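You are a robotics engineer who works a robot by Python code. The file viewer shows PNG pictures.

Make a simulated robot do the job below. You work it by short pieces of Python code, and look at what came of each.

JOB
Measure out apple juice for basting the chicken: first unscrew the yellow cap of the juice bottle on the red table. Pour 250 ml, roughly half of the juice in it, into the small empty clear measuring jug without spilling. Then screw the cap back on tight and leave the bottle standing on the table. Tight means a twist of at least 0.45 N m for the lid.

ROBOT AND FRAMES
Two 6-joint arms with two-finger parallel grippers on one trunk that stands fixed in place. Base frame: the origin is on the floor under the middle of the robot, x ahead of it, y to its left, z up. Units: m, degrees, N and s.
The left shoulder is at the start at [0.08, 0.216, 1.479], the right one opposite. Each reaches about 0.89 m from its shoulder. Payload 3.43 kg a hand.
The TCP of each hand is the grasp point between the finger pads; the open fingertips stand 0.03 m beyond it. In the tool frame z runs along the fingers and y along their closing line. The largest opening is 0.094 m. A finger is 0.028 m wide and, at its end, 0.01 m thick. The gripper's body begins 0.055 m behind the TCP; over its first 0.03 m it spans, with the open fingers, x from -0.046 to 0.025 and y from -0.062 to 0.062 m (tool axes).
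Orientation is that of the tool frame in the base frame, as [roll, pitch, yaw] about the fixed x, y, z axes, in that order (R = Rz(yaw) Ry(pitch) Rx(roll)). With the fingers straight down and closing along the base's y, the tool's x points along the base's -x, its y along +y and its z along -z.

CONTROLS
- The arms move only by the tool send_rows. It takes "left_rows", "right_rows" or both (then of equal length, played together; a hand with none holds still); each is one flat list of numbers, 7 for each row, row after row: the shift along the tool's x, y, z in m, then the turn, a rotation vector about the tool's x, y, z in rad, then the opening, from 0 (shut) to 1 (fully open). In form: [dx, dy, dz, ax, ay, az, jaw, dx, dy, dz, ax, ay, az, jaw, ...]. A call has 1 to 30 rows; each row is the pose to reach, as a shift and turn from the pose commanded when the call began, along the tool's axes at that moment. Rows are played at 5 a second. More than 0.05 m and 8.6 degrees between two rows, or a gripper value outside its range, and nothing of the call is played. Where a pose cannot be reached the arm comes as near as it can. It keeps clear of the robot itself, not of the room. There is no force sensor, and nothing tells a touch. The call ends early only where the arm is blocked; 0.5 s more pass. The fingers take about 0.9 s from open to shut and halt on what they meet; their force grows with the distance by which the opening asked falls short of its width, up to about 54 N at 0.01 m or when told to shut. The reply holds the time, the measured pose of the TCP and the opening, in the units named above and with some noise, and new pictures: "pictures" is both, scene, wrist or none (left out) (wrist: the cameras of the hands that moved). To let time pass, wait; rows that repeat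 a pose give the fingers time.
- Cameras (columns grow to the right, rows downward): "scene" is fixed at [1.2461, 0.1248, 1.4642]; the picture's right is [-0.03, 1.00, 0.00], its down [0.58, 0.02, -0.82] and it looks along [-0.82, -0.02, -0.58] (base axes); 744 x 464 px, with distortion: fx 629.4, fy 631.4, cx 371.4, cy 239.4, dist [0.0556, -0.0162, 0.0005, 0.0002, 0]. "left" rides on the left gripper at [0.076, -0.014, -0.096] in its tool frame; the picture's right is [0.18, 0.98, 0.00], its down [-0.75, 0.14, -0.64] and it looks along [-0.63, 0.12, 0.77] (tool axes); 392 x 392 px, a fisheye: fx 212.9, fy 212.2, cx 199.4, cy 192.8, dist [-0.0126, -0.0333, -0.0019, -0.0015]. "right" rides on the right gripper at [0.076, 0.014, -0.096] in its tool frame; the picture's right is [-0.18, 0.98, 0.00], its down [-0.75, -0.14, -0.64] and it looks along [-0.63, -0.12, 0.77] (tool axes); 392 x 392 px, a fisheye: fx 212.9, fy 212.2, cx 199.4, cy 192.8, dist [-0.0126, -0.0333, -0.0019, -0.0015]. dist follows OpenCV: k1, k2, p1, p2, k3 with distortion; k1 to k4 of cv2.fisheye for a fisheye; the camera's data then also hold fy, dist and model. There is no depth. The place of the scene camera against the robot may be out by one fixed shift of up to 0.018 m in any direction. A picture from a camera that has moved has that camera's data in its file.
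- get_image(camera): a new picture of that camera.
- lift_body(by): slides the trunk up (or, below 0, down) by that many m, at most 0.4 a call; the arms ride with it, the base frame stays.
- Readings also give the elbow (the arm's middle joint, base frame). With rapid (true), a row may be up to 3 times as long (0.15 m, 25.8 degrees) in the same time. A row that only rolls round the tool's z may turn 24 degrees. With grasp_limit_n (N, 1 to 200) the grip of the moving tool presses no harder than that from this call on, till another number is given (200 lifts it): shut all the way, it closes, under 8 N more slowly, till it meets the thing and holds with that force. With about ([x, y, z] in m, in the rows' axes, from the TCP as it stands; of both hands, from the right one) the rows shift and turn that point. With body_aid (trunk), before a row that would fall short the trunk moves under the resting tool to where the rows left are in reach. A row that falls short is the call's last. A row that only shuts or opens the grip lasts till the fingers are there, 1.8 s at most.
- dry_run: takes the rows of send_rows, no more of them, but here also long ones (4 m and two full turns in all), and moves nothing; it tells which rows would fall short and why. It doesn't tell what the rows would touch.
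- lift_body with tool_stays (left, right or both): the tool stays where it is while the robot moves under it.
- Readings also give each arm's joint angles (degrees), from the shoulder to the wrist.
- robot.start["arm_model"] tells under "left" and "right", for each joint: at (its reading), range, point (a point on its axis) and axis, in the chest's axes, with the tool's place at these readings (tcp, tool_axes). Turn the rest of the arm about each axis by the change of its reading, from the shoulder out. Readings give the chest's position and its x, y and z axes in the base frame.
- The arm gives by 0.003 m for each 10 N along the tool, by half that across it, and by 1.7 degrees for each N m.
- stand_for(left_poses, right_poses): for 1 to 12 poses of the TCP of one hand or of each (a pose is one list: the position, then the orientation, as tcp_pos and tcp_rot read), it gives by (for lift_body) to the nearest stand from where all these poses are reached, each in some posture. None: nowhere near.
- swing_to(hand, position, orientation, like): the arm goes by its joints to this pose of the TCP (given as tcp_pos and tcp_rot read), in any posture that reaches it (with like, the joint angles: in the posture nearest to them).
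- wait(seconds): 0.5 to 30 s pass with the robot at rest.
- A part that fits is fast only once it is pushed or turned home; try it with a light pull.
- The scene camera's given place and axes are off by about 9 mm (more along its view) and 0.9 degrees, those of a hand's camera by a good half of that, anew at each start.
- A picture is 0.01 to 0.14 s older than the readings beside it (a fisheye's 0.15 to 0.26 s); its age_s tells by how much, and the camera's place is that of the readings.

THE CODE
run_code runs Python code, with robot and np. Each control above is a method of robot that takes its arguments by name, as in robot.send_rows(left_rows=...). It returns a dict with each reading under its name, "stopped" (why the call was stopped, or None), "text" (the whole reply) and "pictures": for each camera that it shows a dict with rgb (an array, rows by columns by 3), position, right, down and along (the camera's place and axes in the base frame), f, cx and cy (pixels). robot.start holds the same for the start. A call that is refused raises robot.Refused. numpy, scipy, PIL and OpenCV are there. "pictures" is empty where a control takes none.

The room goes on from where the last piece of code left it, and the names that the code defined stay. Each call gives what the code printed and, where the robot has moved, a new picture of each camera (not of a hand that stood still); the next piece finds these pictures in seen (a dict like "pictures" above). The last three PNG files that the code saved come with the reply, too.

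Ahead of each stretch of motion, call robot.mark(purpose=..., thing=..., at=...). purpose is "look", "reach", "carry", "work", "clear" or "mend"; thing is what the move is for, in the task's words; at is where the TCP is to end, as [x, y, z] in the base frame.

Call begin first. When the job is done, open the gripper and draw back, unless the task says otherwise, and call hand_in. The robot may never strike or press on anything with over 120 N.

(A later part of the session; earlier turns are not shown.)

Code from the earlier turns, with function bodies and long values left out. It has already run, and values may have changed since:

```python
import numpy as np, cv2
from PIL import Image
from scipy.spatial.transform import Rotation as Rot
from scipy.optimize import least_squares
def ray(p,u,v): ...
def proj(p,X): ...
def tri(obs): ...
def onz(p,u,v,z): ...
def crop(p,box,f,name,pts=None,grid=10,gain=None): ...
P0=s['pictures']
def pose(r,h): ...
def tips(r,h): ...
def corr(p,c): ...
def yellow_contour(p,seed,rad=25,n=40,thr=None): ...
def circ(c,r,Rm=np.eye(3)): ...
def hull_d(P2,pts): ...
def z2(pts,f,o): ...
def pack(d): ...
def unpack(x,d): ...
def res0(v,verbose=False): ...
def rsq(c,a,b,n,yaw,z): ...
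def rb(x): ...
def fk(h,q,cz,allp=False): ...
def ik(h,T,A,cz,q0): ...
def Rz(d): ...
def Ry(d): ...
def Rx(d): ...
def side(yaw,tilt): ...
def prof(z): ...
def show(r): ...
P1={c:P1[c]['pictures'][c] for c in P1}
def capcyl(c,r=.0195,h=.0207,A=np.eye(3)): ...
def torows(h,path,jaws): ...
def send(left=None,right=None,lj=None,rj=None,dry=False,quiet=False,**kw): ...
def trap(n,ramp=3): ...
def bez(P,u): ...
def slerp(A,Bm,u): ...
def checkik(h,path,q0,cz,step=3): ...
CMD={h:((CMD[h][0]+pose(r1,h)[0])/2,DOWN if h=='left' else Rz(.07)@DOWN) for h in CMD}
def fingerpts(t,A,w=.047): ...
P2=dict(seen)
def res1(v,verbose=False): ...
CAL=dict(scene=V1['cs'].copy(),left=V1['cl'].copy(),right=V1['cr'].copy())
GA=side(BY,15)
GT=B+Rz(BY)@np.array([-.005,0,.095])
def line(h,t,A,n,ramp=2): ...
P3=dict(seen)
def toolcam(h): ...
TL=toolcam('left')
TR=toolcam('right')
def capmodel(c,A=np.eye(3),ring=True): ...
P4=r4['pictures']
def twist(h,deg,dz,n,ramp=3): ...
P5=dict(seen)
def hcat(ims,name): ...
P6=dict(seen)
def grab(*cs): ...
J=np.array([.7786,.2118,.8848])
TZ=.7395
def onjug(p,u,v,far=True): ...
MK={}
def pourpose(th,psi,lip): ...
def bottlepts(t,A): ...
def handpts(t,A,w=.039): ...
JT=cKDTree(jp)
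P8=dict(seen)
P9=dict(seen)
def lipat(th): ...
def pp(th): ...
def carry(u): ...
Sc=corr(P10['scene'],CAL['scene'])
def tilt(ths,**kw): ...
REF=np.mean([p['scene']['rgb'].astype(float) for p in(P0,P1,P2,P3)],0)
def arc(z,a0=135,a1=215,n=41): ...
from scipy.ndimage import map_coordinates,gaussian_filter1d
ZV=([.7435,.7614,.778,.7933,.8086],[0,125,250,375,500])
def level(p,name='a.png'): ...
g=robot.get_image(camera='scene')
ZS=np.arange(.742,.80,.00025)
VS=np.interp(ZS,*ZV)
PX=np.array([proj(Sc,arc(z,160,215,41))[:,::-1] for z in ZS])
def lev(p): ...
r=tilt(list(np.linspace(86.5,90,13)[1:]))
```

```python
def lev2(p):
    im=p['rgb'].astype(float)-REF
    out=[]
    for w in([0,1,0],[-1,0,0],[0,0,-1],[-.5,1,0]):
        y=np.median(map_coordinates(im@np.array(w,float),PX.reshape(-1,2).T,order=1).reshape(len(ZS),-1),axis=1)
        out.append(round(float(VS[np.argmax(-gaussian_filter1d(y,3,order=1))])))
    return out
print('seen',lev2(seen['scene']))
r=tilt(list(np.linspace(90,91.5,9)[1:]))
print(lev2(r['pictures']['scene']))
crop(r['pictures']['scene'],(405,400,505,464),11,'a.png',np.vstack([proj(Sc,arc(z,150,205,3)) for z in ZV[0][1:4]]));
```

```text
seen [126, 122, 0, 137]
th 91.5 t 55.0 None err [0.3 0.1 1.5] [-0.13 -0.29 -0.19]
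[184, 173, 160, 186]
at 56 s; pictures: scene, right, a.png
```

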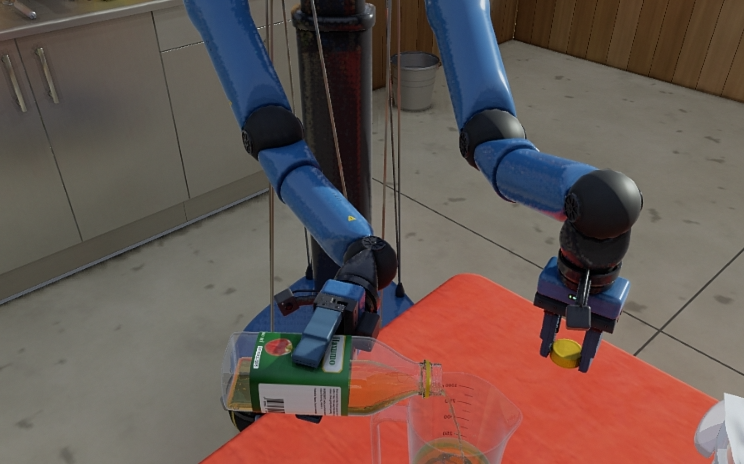

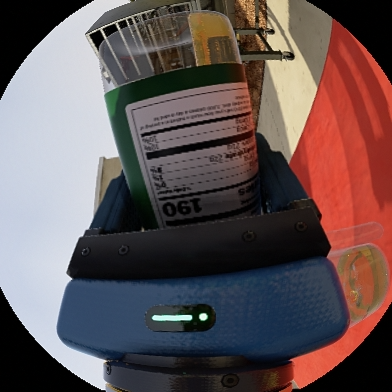

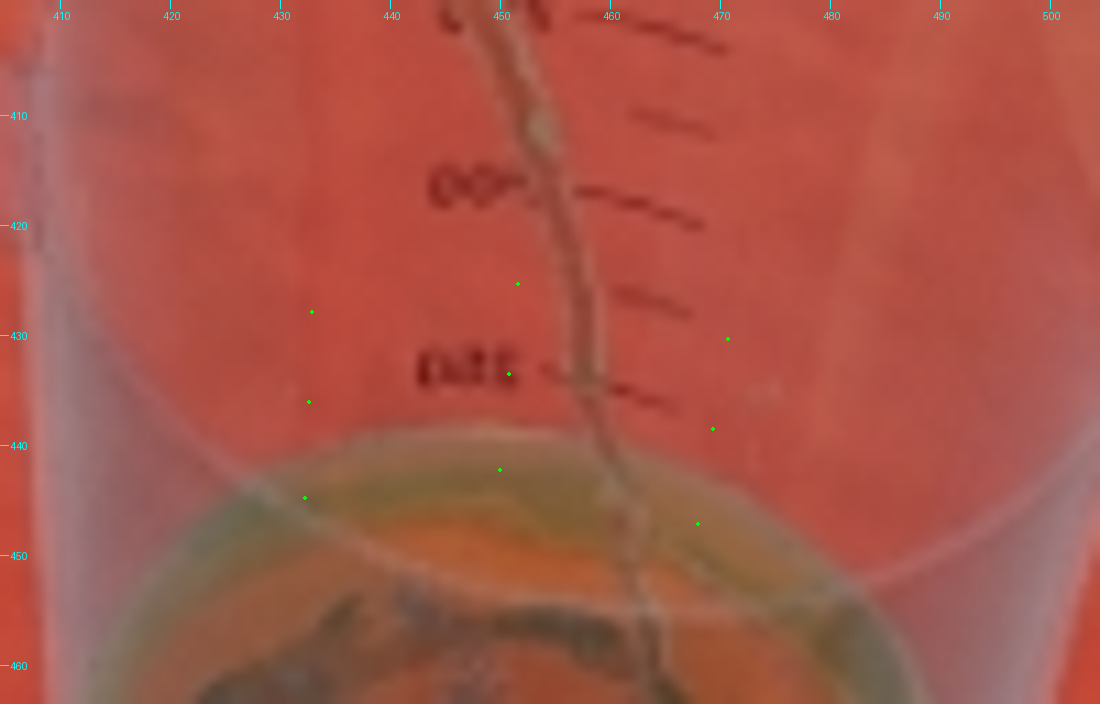

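```python
th=92.2
r=tilt([91.75,92.0,th]);hist=[lev2(r['pictures']['scene'])];print(hist[-1])
est=lambda h:(h[0]+h[3])/2 if abs(h[0]-h[3])<20 else h[3]-4
for i in range(40):
    if est(hist[-1])>=242: break
    g=robot.get_image(camera='scene');hist.append(lev2(g['pictures']['scene']));print(i,hist[-1],g['text'][:40].replace('\n',' '))
    if len(hist)>5 and est(hist[-1])-est(hist[-5])<5 and est(hist[-1])<238 and th<93.5:
        th+=.5;r=tilt([th-.25,th]);hist=[lev2(r['pictures']['scene'])]
r=tilt([th-2,th-5,th-8,th-11,th-13,th-14])
print(lev2(r['pictures']['scene']))
crop(r['pictures']['scene'],(405,400,505,464),11,'a.png',np.vstack([proj(Sc,arc(z,150,205,3)) for z in ZV[0][1:4]]));
```

```text
th 92.2 t 59.1 None err [ 0.4 -0.7  0.4] [ 0.09 -0.16 -0.08]
[233, 216, 203, 233]
0 [226, 210, 188, 227] taken
1 [235, 31, 0, 235] taken
2 [224, 212, 175, 224] taken
3 [256, 237, 229, 256] taken
th 78.2 t 63.4 None err [-1.1  0.3  2.3] [ 0.01  0.   -0.29]
[220, 244, 242, 258]
at 64 s; pictures: scene, right, a.png
```

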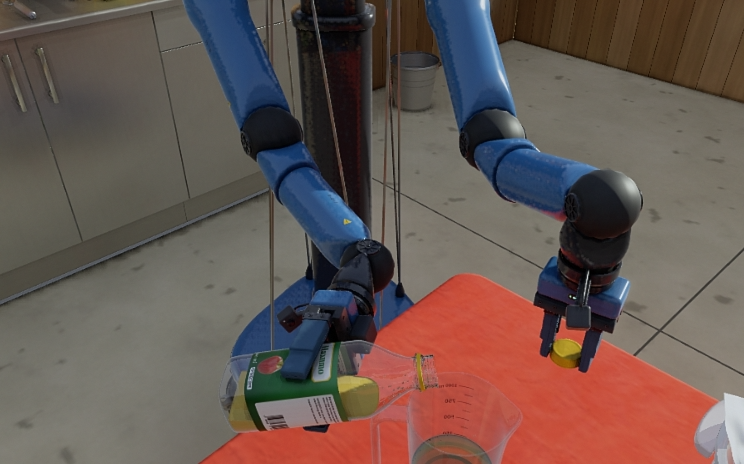

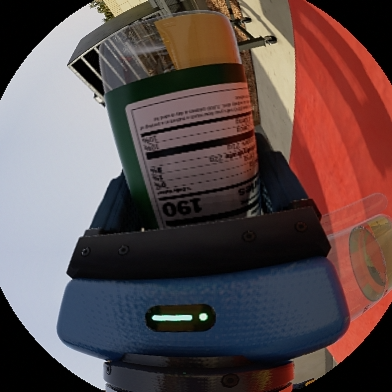

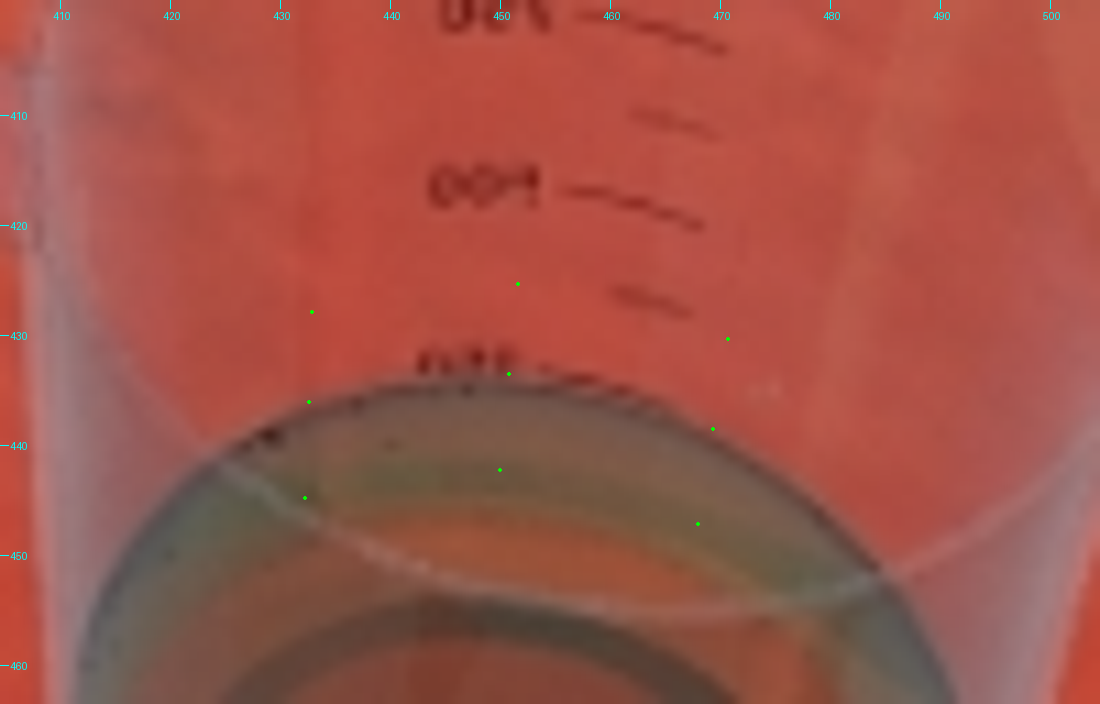

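```python
P11=dict(seen)
print(lev2(P11['scene']))
crop(P11['scene'],(405,410,505,464),12,'a.png');
t,A=CMD['right']
crop(P11['right'],(325,205,392,330),9,'b.png',proj(TR,(np.vstack([MK[k] for k in(125,250,375,500)])-t)@A));
```

```text
[222, 242, 241, 258]
at 64 s; pictures: a.png, b.png
```

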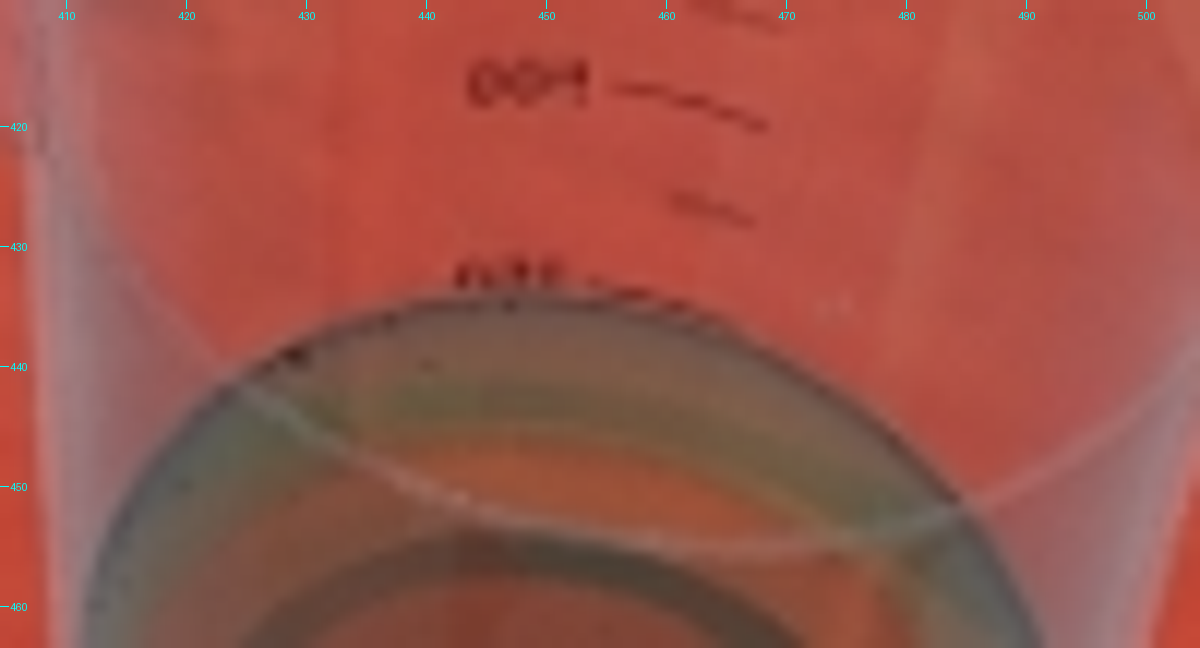

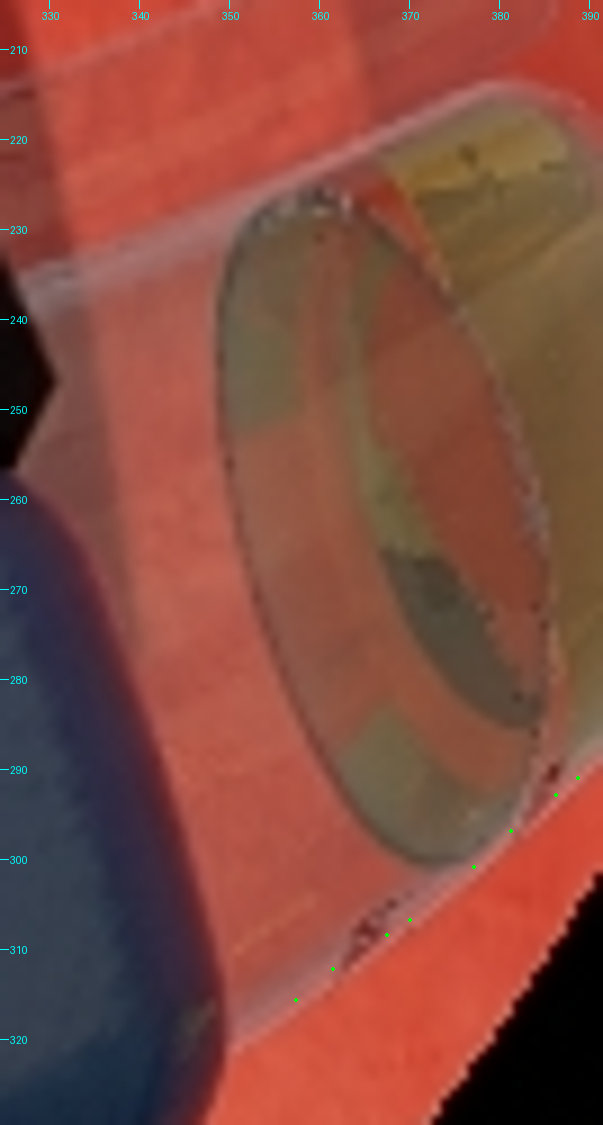

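```python
eS=z2([(82,620),(100,540),(150,455),(230,382),(330,326),(400,305),(520,292),(600,298),(700,322),(800,368),(900,440),(970,510),(1020,585),(1044,640)],12,(405,410))
eR=z2([(300,188),(250,212),(222,275),(215,360),(226,480),(255,610),(305,735),(370,830),(430,868),(480,850),(525,775),(549,670),(546,560),(510,420),(455,300),(390,222)],9,(325,205))
t,A=CMD['right']
def rs(x):
    c=circ([x[0],x[1],x[2]],x[3])
    return np.r_[hull_d(proj(Sc,c),eS)/.4,hull_d(proj(TR,(c-t)@A)+x[4:6],eR)/.6,(x[:2]-J[:2])/.0008,x[4:6]/1.5]
so=least_squares(rs,[*J[:2],.778,.051,0,0],x_scale=[.001]*4+[1,1]);print(so.x,np.sqrt(np.mean(so.fun**2)),np.sqrt(np.diag(np.linalg.inv(so.jac.T@so.jac))))
tg,Ag=GT,GA
crop(P3['right'],(275,45,375,185),8,'a.png',proj(TR,(np.vstack([MK[k] for k in MK])-tg)@Ag));
crop(P2['right'],(260,40,345,145),10,'b.png',proj(corr(P2['right'],CAL['right']),np.vstack([MK[k] for k in MK])));
```

```text
[0.7787 0.2115 0.7786 0.0503 0.1013 0.2816] 0.40532472846704853 [0.0006 0.0002 0.0009 0.0002 0.724  0.3384]
at 64 s; pictures: a.png, b.png
```

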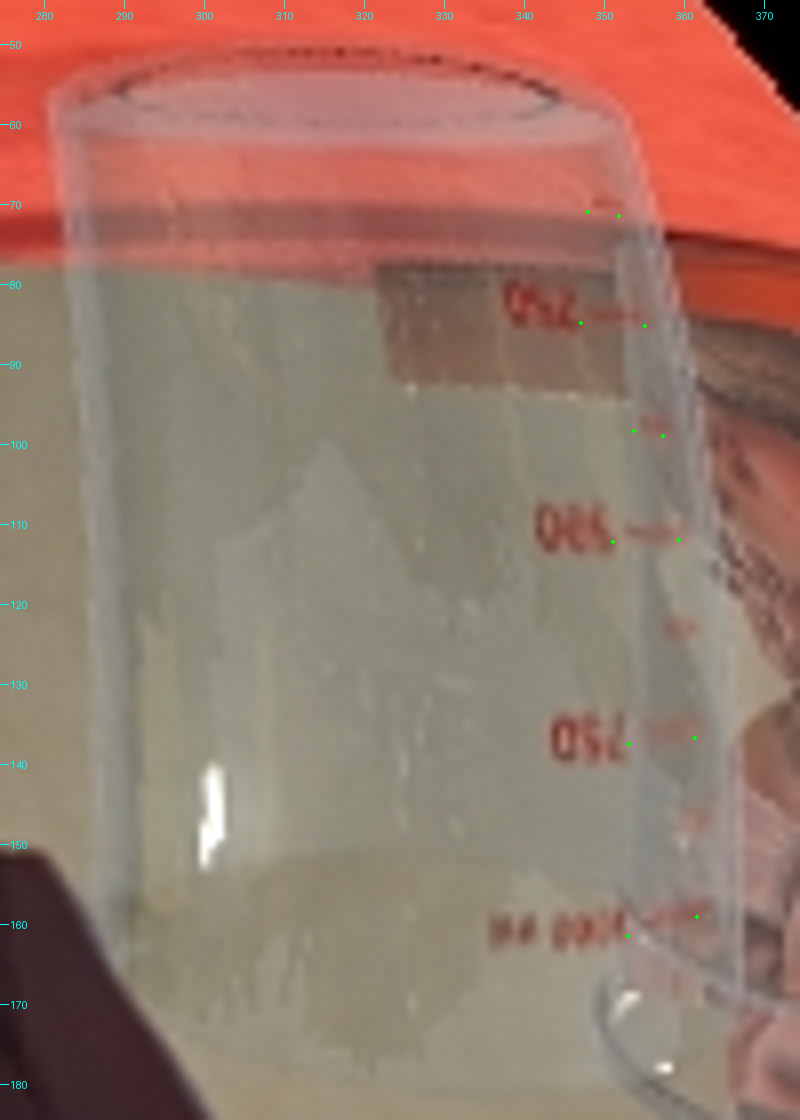

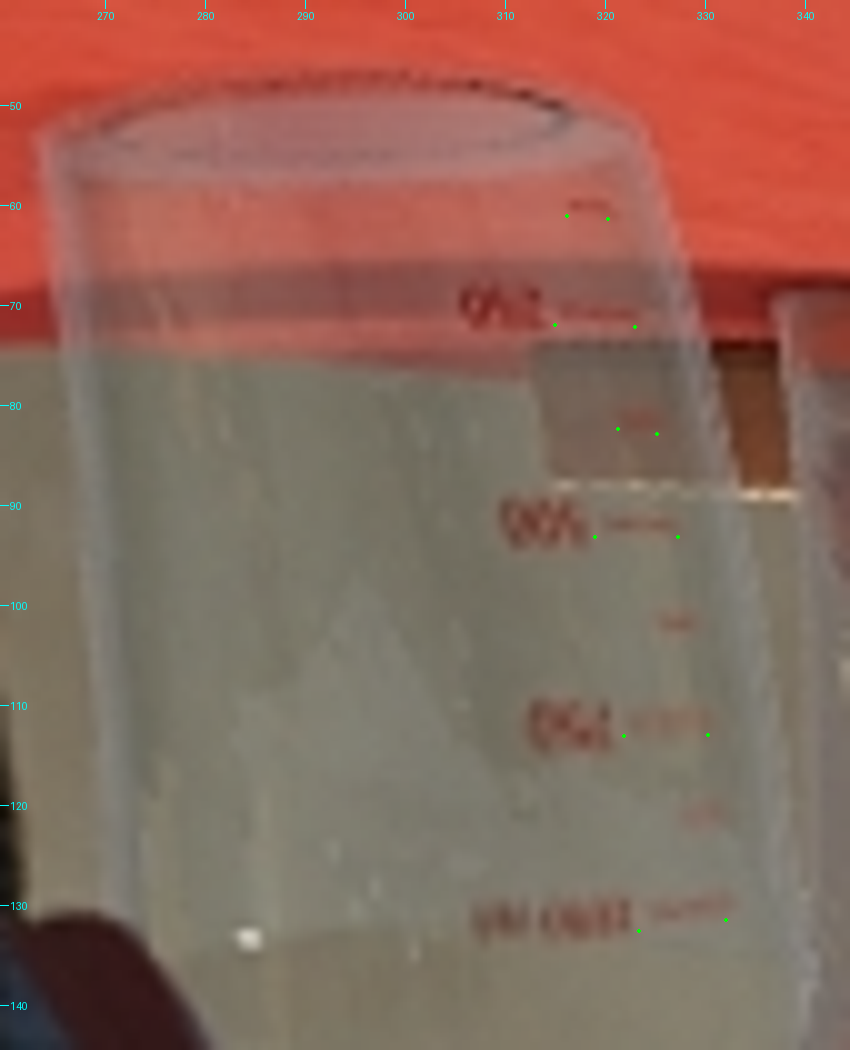

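```python
def gray(p): return cv2.cvtColor(p['rgb'],cv2.COLOR_RGB2GRAY).astype(np.float32)
def shift(p,q,box,m=6):
    x0,y0,x1,y1=box;f=4
    a=cv2.resize(gray(p)[y0:y1,x0:x1],None,fx=f,fy=f,interpolation=cv2.INTER_CUBIC);b=cv2.resize(gray(q)[y0-m:y1+m,x0-m:x1+m],None,fx=f,fy=f,interpolation=cv2.INTER_CUBIC)
    c=cv2.matchTemplate(b,a,cv2.TM_CCOEFF_NORMED);_,v,_,l=cv2.minMaxLoc(c);return np.array(l)/f-m,round(v,2)
sl=[shift(P3['right'],P11['right'],bx) for bx in((135,100,175,150),(160,195,210,220),(200,88,245,125))];print(sl)
assert max(np.abs(x[0]).max() for x in sl)<2.1
def back(u):
    u0=.12
    if u<u0: return pp(CUR-(CUR-66)*u/u0)
    return carry(1-(u-u0)/(1-u0))
CUR=78.2
BP=[back(u) for u in trap(22,4)]
print(min(JT.query(np.r_[bottlepts(*p),handpts(*p)])[0].min() for p in BP),[p[0][2].round(3) for p in BP])
robot.mark(purpose='carry',thing='juice bottle',at=GT.tolist())
r12=send(right=BP)
```

```text
[(array([0.25, 0.  ]), 0.92), (array([0.25, 0.25]), 0.8), (array([0.5, 0. ]), 0.91)]
0.014525715103792448 [np.float64(0.919), np.float64(0.917), np.float64(0.915), np.float64(0.914), np.float64(0.918), np.float64(0.923), np.float64(0.926), np.float64(0.928), np.float64(0.93), np.float64(0.93), np.float64(0.929), np.float64(0.927), np.float64(0.923), np.float64(0.917), np.float64(0.91), np.float64(0.9), np.float64(0.888), np.float64(0.873), np.float64(0.859), np.float64(0.848), np.float64(0.839), np.float64(0.834)]
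t 68.3 stopped None chest z 1.2373
left [0.6644 0.3601 0.8909] [-179.9, 0.2, -30.0] w 0.0395 q [13.8, 47.3, 0.0, 63.1, -0.2, -110.5, 136.2] | err mm [-0.6  0.1  0.9] deg [ 0.19  0.12 -0.  ]
right [0.6449 0.0556 0.8366] [-179.9, 74.8, 176.3] w 0.0773 q [-37.6, 17.5, 0.0, 76.8, -63.8, -45.2, 68.0] | err mm [-1.1  0.5  2.1] deg [-0.01  0.2  -0.3 ]
at 68 s; pictures: scene, right
```

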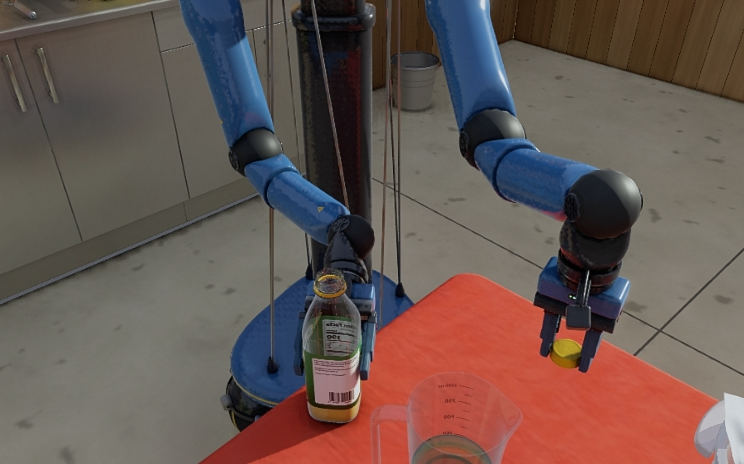

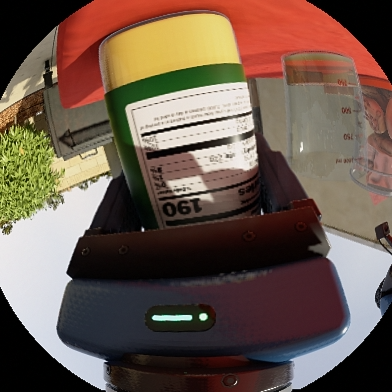

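```python
P12=dict(seen)
hcat([crop(p['right'],(275,45,370,120),8,'a.png') for p in(P3,P12)],'a.png')
hcat([crop(p['scene'],(295,260,375,430),6,'b.png') for p in(P9,P12)],'b.png')
for bx in((310,278,348,302),(312,360,356,405),(306,405,360,426),(360,335,376,382)): print(bx,shift(P9['scene'],P12['scene'],bx))
print(shift(P3['right'],P12['right'],(160,195,210,220)))
```

```text
(310, 278, 348, 302) (array([ 0.5, -1. ]), 0.88)
(312, 360, 356, 405) (array([ 0., -1.]), 0.98)
(306, 405, 360, 426) (array([ 0.  , -0.75]), 0.99)
(360, 335, 376, 382) (array([ 0. , -0.5]), 0.98)
(array([0.25, 0.  ]), 0.99)
at 68 s; pictures: a.png, b.png
```

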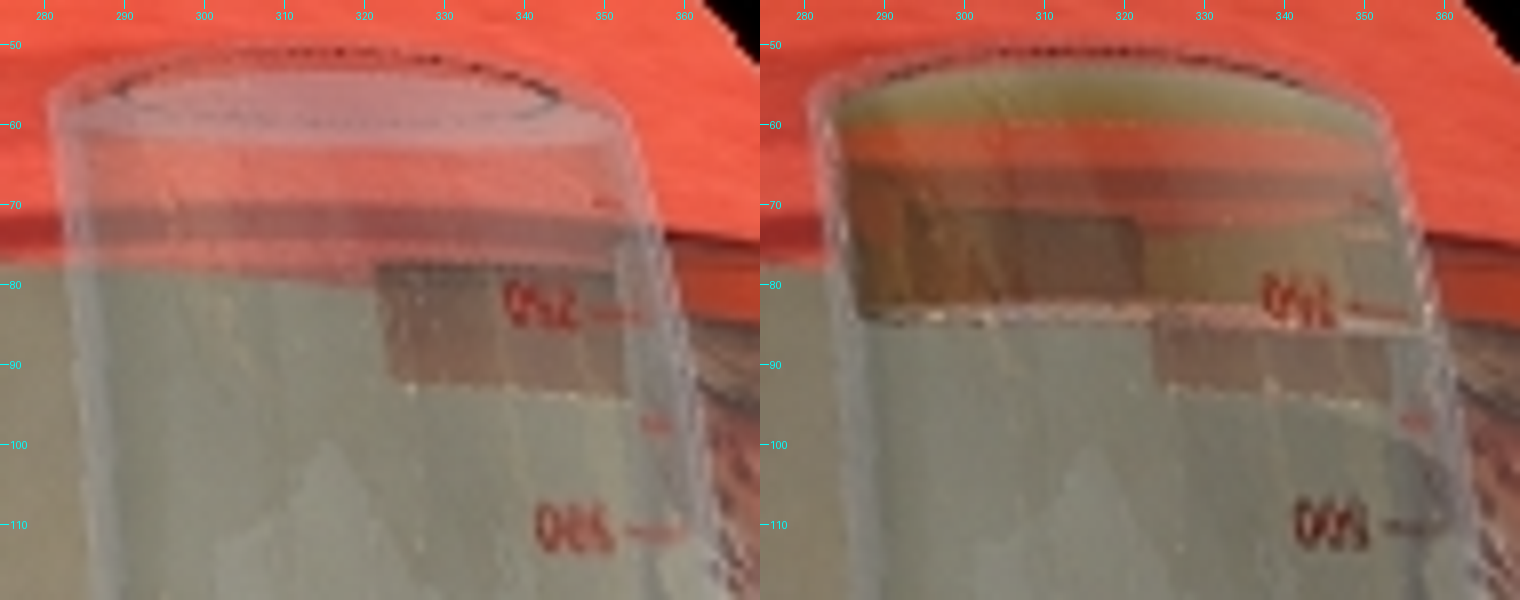

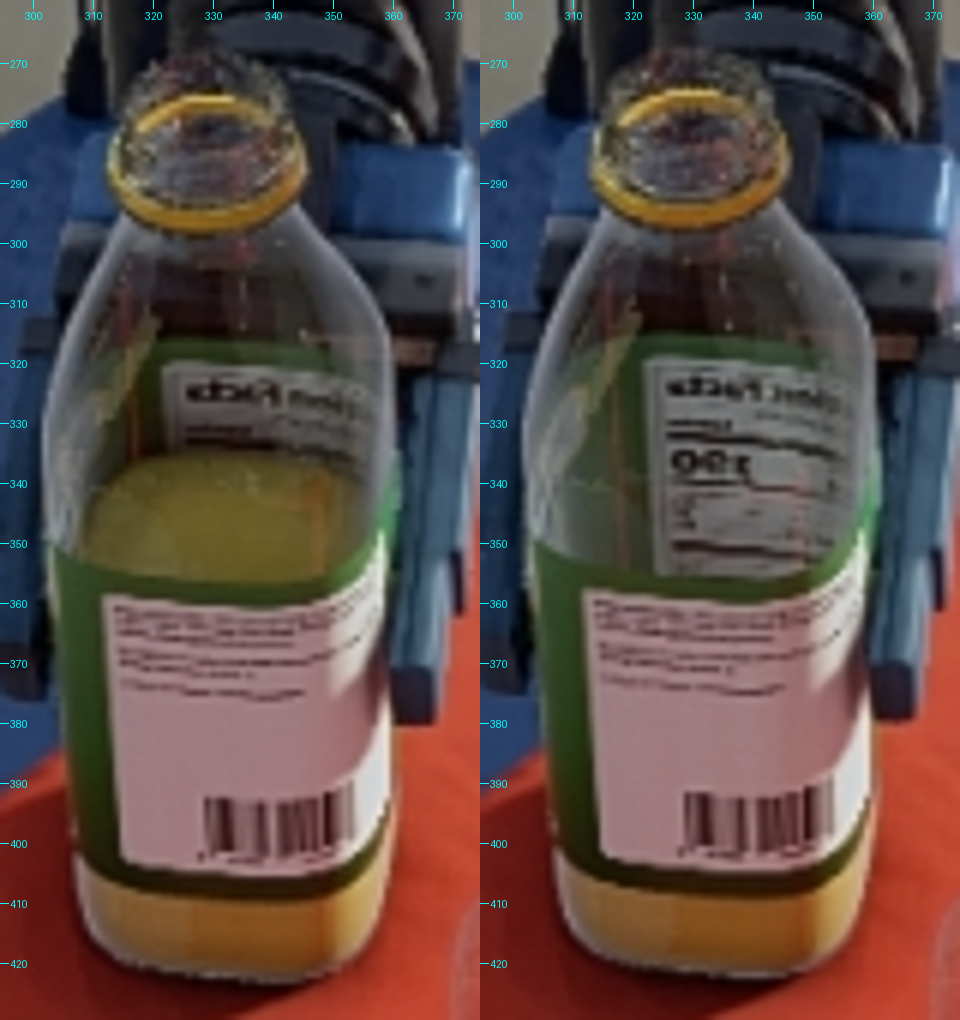

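```python
robot.mark(purpose='carry',thing='yellow cap',at=[.6498,.0548,.994])
r13=robot.lift_body(by=.126,tool_stays='right')
CMD['left']=(CMD['left'][0]+[0,0,.126],CMD['left'][1]);show(r13)
tL,AL=CMD['left'];OVER=np.array([.6495,.0553,1.016])
pth=[(bez([tL,[.705,.21,1.018],OVER+[.005,.03,.002],OVER],u),AL) for u in trap(13,3)]
print(np.linalg.norm(np.diff([p[0] for p in pth],axis=0),axis=1))
pR=line('right',GT+[0,0,-.0012],GA,13)
d=send(left=pth,right=pR,dry=True)
if 'every row is in reach' in d['text']: r14=send(left=pth,right=pR)
```

```text
t 70.8 stopped None chest z 1.3607
left [0.6656 0.3601 1.0155] [-179.9, 0.2, -30.0] w 0.0395 q [13.7, 47.5, 0.0, 63.1, -0.2, -110.7, 136.2] | err mm [ 0.6  0.1 -0.5] deg [ 0.19  0.12 -0.  ]
right [0.6436 0.0551 0.8356] [180.0, 74.9, 176.5] w 0.0773 q [-37.6, 24.7, 0.0, 42.5, -93.8, -39.7, 107.8] | err mm [-2.4 -0.   1.1] deg [0.01 0.1  0.  ]
[0.0226 0.0326 0.0412 0.0386 0.0357 0.0326 0.029  0.0249 0.0202 0.0117 0.0061 0.0025]
every row is in reach
t 73.8 stopped None chest z 1.3607
left [0.6494 0.0545 1.0158] [179.9, 0.0, -30.0] w 0.0395 q [-15.7, 45.6, 0.0, 67.0, 0.2, -112.6, 165.8] | err mm [-0.1 -0.8 -0.2] deg [-0.09  0.05 -0.  ]
right [0.6458 0.0531 0.8347] [179.8, 74.8, 176.1] w 0.0773 q [-37.5, 24.9, 0.0, 42.0, -94.2, -39.7, 108.3] | err mm [-0.2 -2.   1.4] deg [ 0.06  0.2  -0.21]
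at 74 s; pictures: scene, left
```

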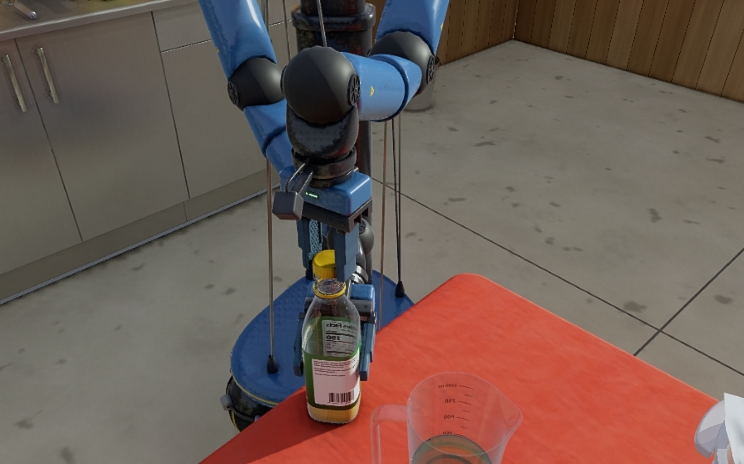

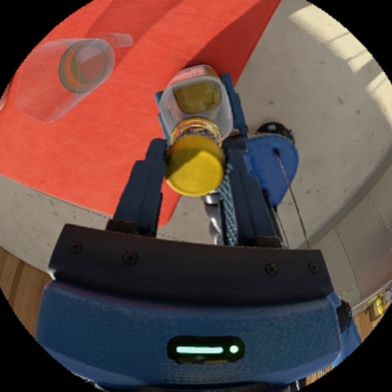

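```python
P14=dict(seen)
for bx in((310,285,348,302),(312,360,356,405),(306,405,360,426)): print(bx,shift(P8['scene'],P14['scene'],bx))
def ring(zc): return np.r_[circ([0,0,zc+.0219],.0202),circ([0,0,zc+.0219-.003],.0202)][::2]
hcat([crop(P6['left'],(150,105,240,205),8,'a.png',proj(TL,np.r_[ring(.0135+.0042),circ([0,0,.0135],.019)[::2]])),crop(P14['left'],(150,105,240,205),8,'a.png',proj(TL,np.r_[ring(.0135+.025),circ([0,0,.0135],.019)[::2]]))],'a.png')
hcat([crop(p['scene'],(298,240,362,312),10,'b.png') for p in(P6,P14)],'b.png')
```

```text
(310, 285, 348, 302) (array([ 0.  , -0.25]), 0.9)
(312, 360, 356, 405) (array([-0.25, -0.5 ]), 0.94)
(306, 405, 360, 426) (array([-0.25, -0.5 ]), 0.98)
at 74 s; pictures: a.png, b.png
```

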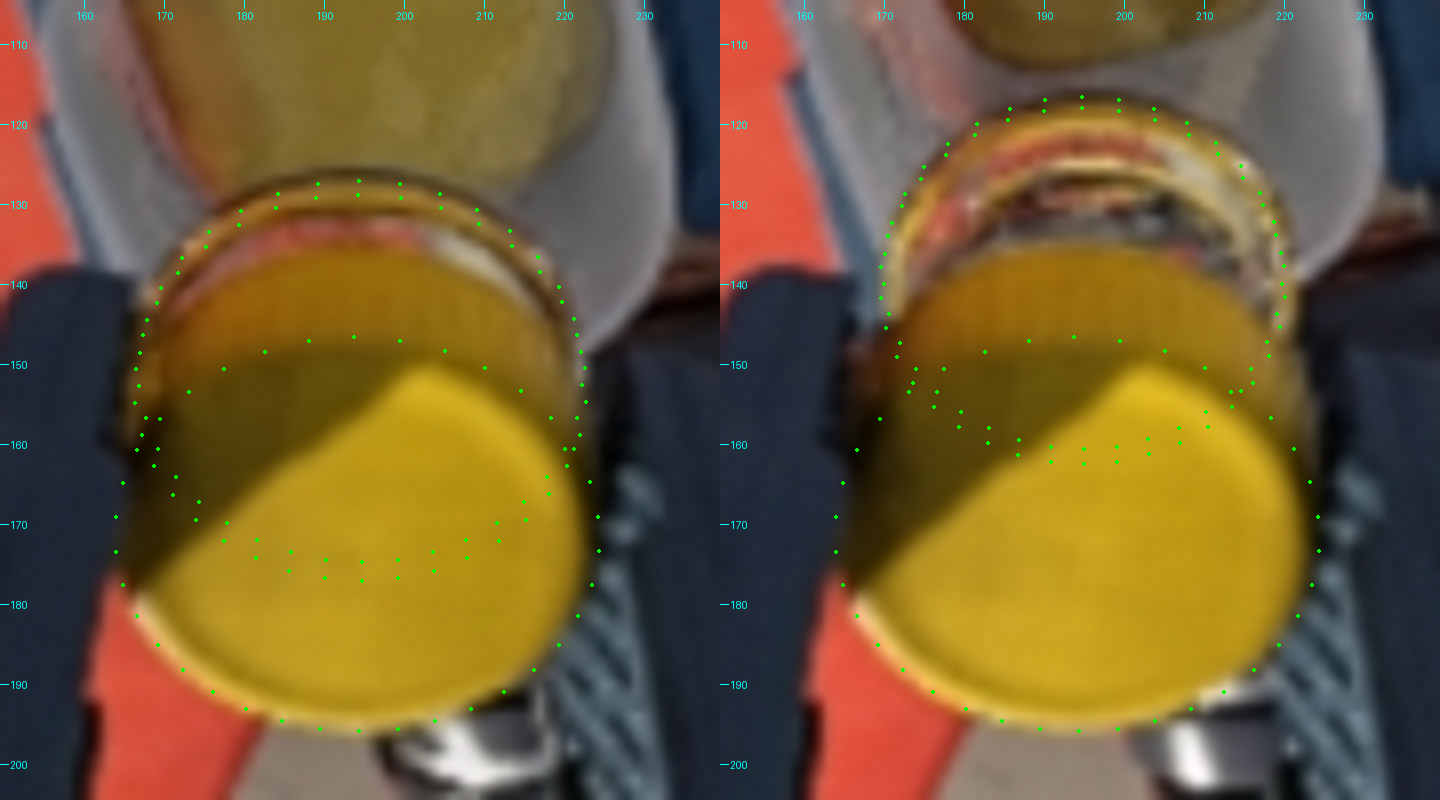

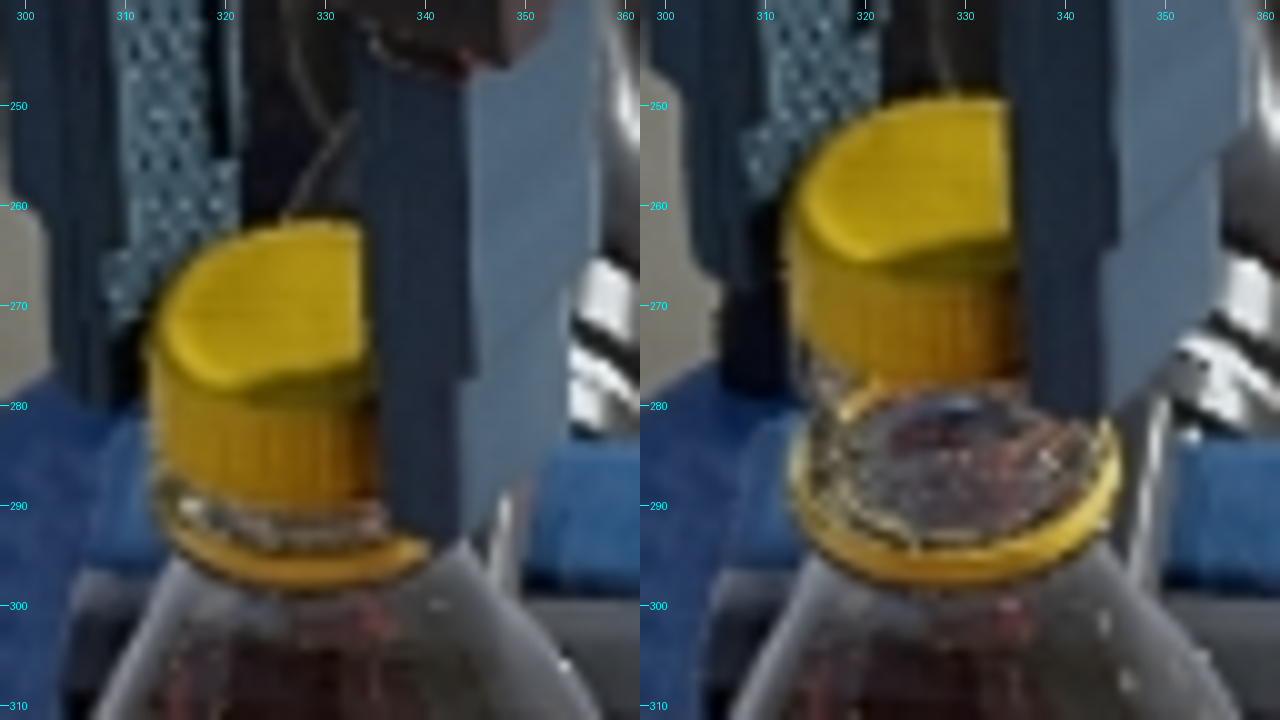

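```python
SET=np.array([.6493,.0548,.9935]);AL=CMD['left'][1]
r15=send(left=line('left',SET,AL,6,2),pictures='both',grasp_limit_n=30)
P15=r15['pictures']
hcat([crop(p['scene'],(298,252,362,312),10,'a.png') for p in(P6,P15)],'a.png')
print(fk('left',r15['left_joint angles'],1.3611)[0])
```

```text
t 75.4 stopped None chest z 1.3607
left [0.6489 0.0549 0.9937] [180.0, 0.0, -29.9] w 0.0395 q [-15.8, 44.3, 0.0, 65.3, 0.0, -109.6, 165.8] | err mm [-0.4  0.1  0.2] deg [-0.   0.   0.1]
right [0.6455 0.0531 0.8348] [-179.7, 75.1, 176.5] w 0.0773 q [-37.6, 24.9, 0.0, 41.9, -94.2, -39.7, 108.2] | err mm [-0.5 -2.   1.5] deg [-0.08 -0.1  -0.29]
[0.6492 0.0551 0.9947]
at 75 s; pictures: scene, left, a.png
```

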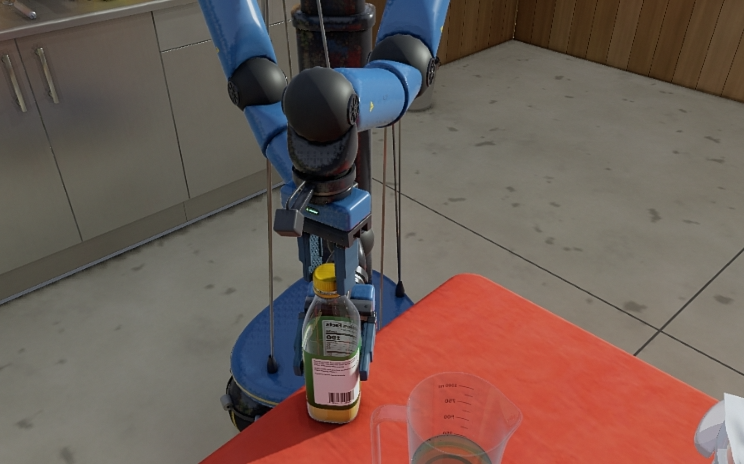

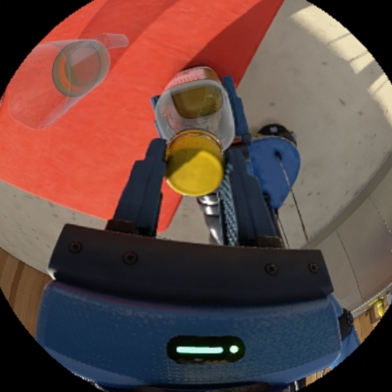

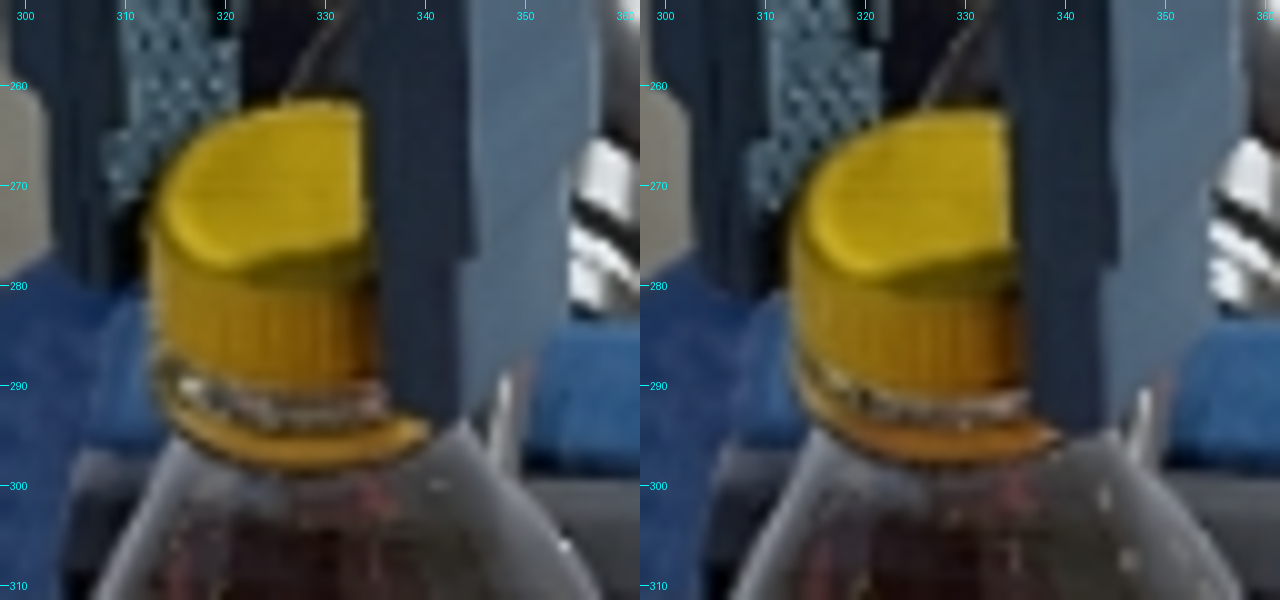

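```python
robot.mark(purpose='work',thing='yellow cap',at=[.6493,.0548,.989])
t0=SET+[0,0,-.0025]
p=[(SET+[0,0,-.0015],AL),(t0,AL)]+[(t0+np.array([0,0,-.0013])*u,Rz(-215*u)@AL) for u in trap(28,2)]
r16=send(left=p,pictures='both');P16=r16['pictures']
hcat([crop(q['scene'],(298,252,362,312),10,'a.png') for q in(P5,P16)],'a.png')
hcat([crop(q['left'],(145,115,245,210),7,'b.png') for q in(P5,P16)],'b.png')
print(fk('left',r16['left_joint angles'],1.3611)[0])
```

```text
t 81.6 stopped None chest z 1.3607
left [0.6497 0.0537 0.9912] [-179.7, 0.4, 115.4] w 0.0395 q [-15.7, 44.3, 0.0, 64.9, 0.3, -109.1, -48.7] | err mm [ 0.4 -1.1  1.5] deg [-0.49  0.1   0.4 ]
right [0.6457 0.053  0.8347] [179.7, 74.9, 175.9] w 0.0773 q [-37.5, 25.0, 0.0, 41.9, -94.1, -39.7, 108.3] | err mm [-0.3 -2.1  1.4] deg [ 0.08  0.09 -0.31]
[0.6499 0.0548 0.9925]
at 82 s; pictures: scene, left, a.png, b.png
```

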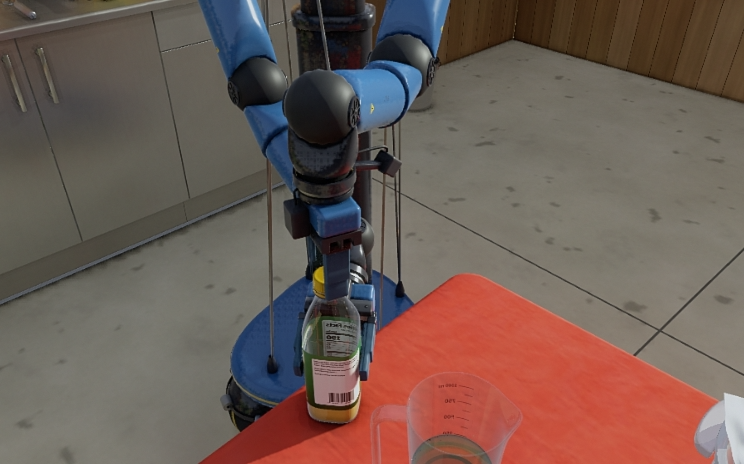

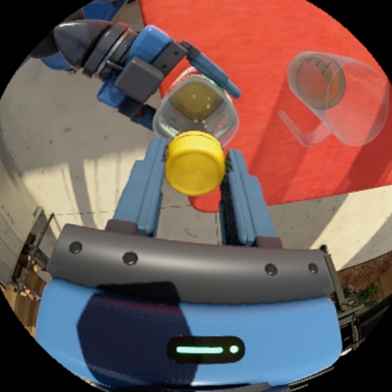

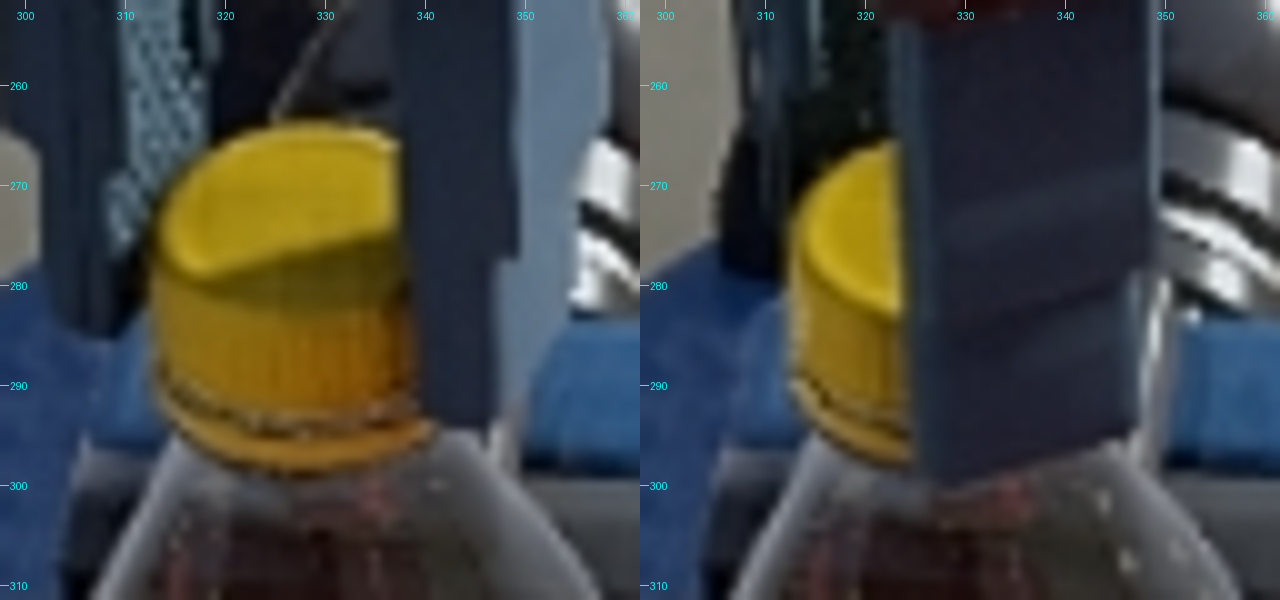

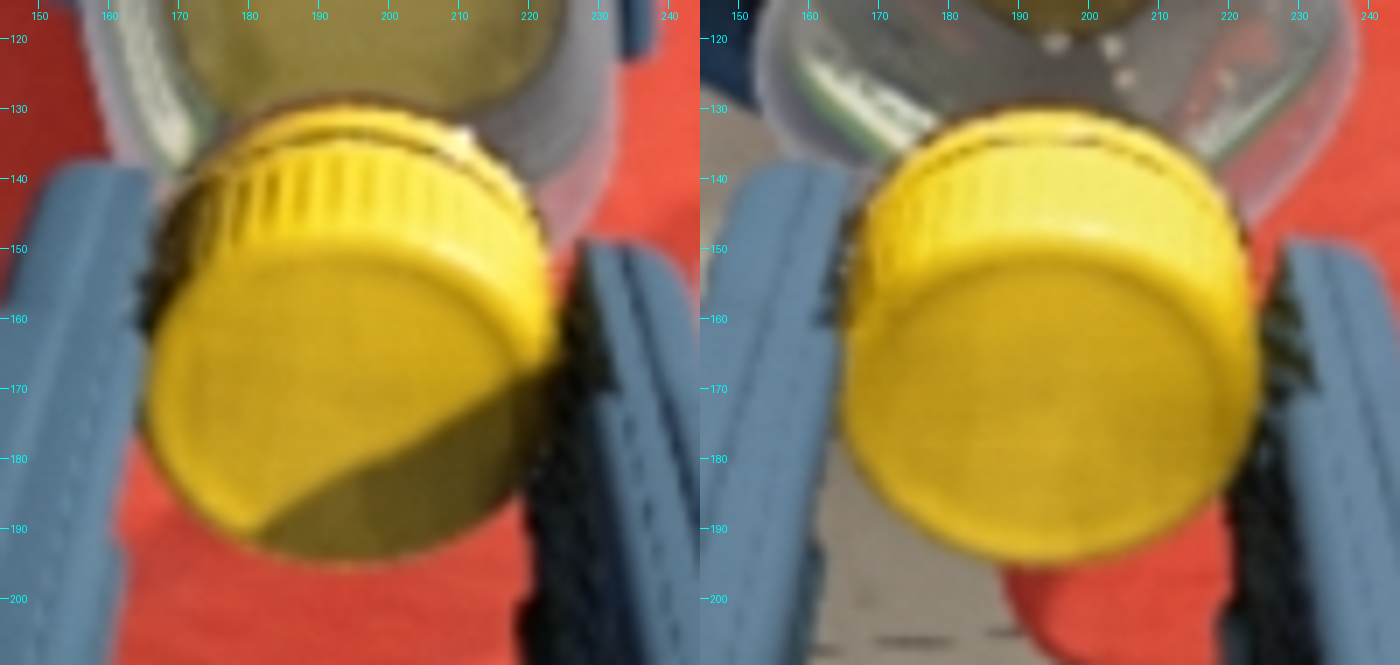

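```python
def lag(r):
    return np.degrees(Rot.from_matrix(pose(r,'left')[1]@CMD['left'][1].T).as_rotvec())[2]
tot=215
for dg,n in((65,10),(30,5),(25,5)):
    r=send(left=twist('left',-dg,-.0003,n,2),pictures='none');tot+=dg
    print('total',tot,'lag',lag(r))
    if r['stopped'] or lag(r)>1.3: break
r17=r
```

```text
t 84.2 stopped None chest z 1.3607
left [0.6493 0.0541 0.9907] [179.8, -0.1, 52.0] w 0.0395 q [-15.8, 44.0, 0.0, 65.3, 0.0, -109.1, -112.3] | err mm [ 0.  -0.7  1.3] deg [-0.05 -0.22  2.  ]
right [0.6438 0.0528 0.8365] [-179.8, 75.1, 174.5] w 0.0772 q [-38.2, 25.9, 0.0, 40.3, -93.8, -42.2, 109.0] | err mm [-2.2 -2.3  3.2] deg [-0.06 -0.1  -2.19]
total 280 lag 1.9998229284946292
at 84 s; pictures: scene, left
```

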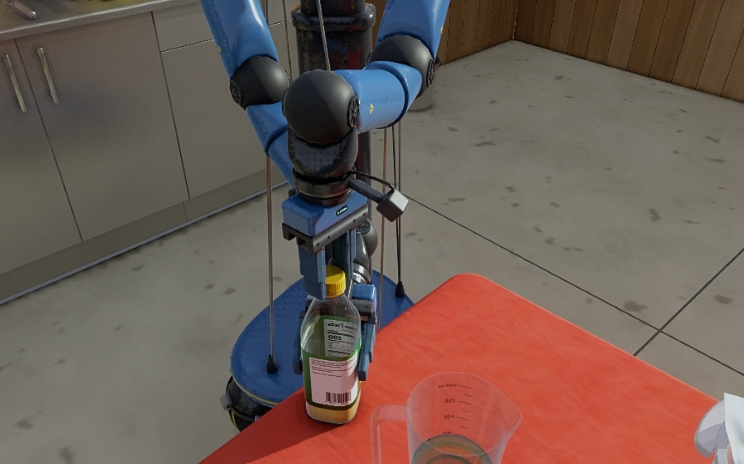

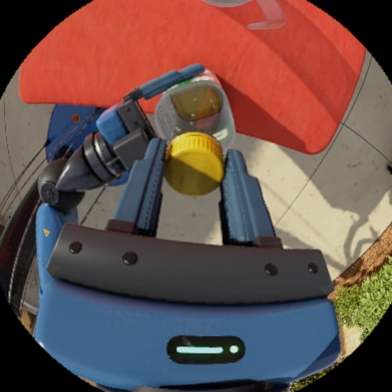

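```python
P17=dict(seen)
hcat([crop(q['scene'],(295,252,375,430),5,'a.png') for q in(P0,P3,P17)],'a.png')
hcat([crop(q['left'],(145,115,245,210),7,'b.png') for q in(P4,P17)],'b.png')
```

```text
at 84 s; pictures: a.png, b.png
```

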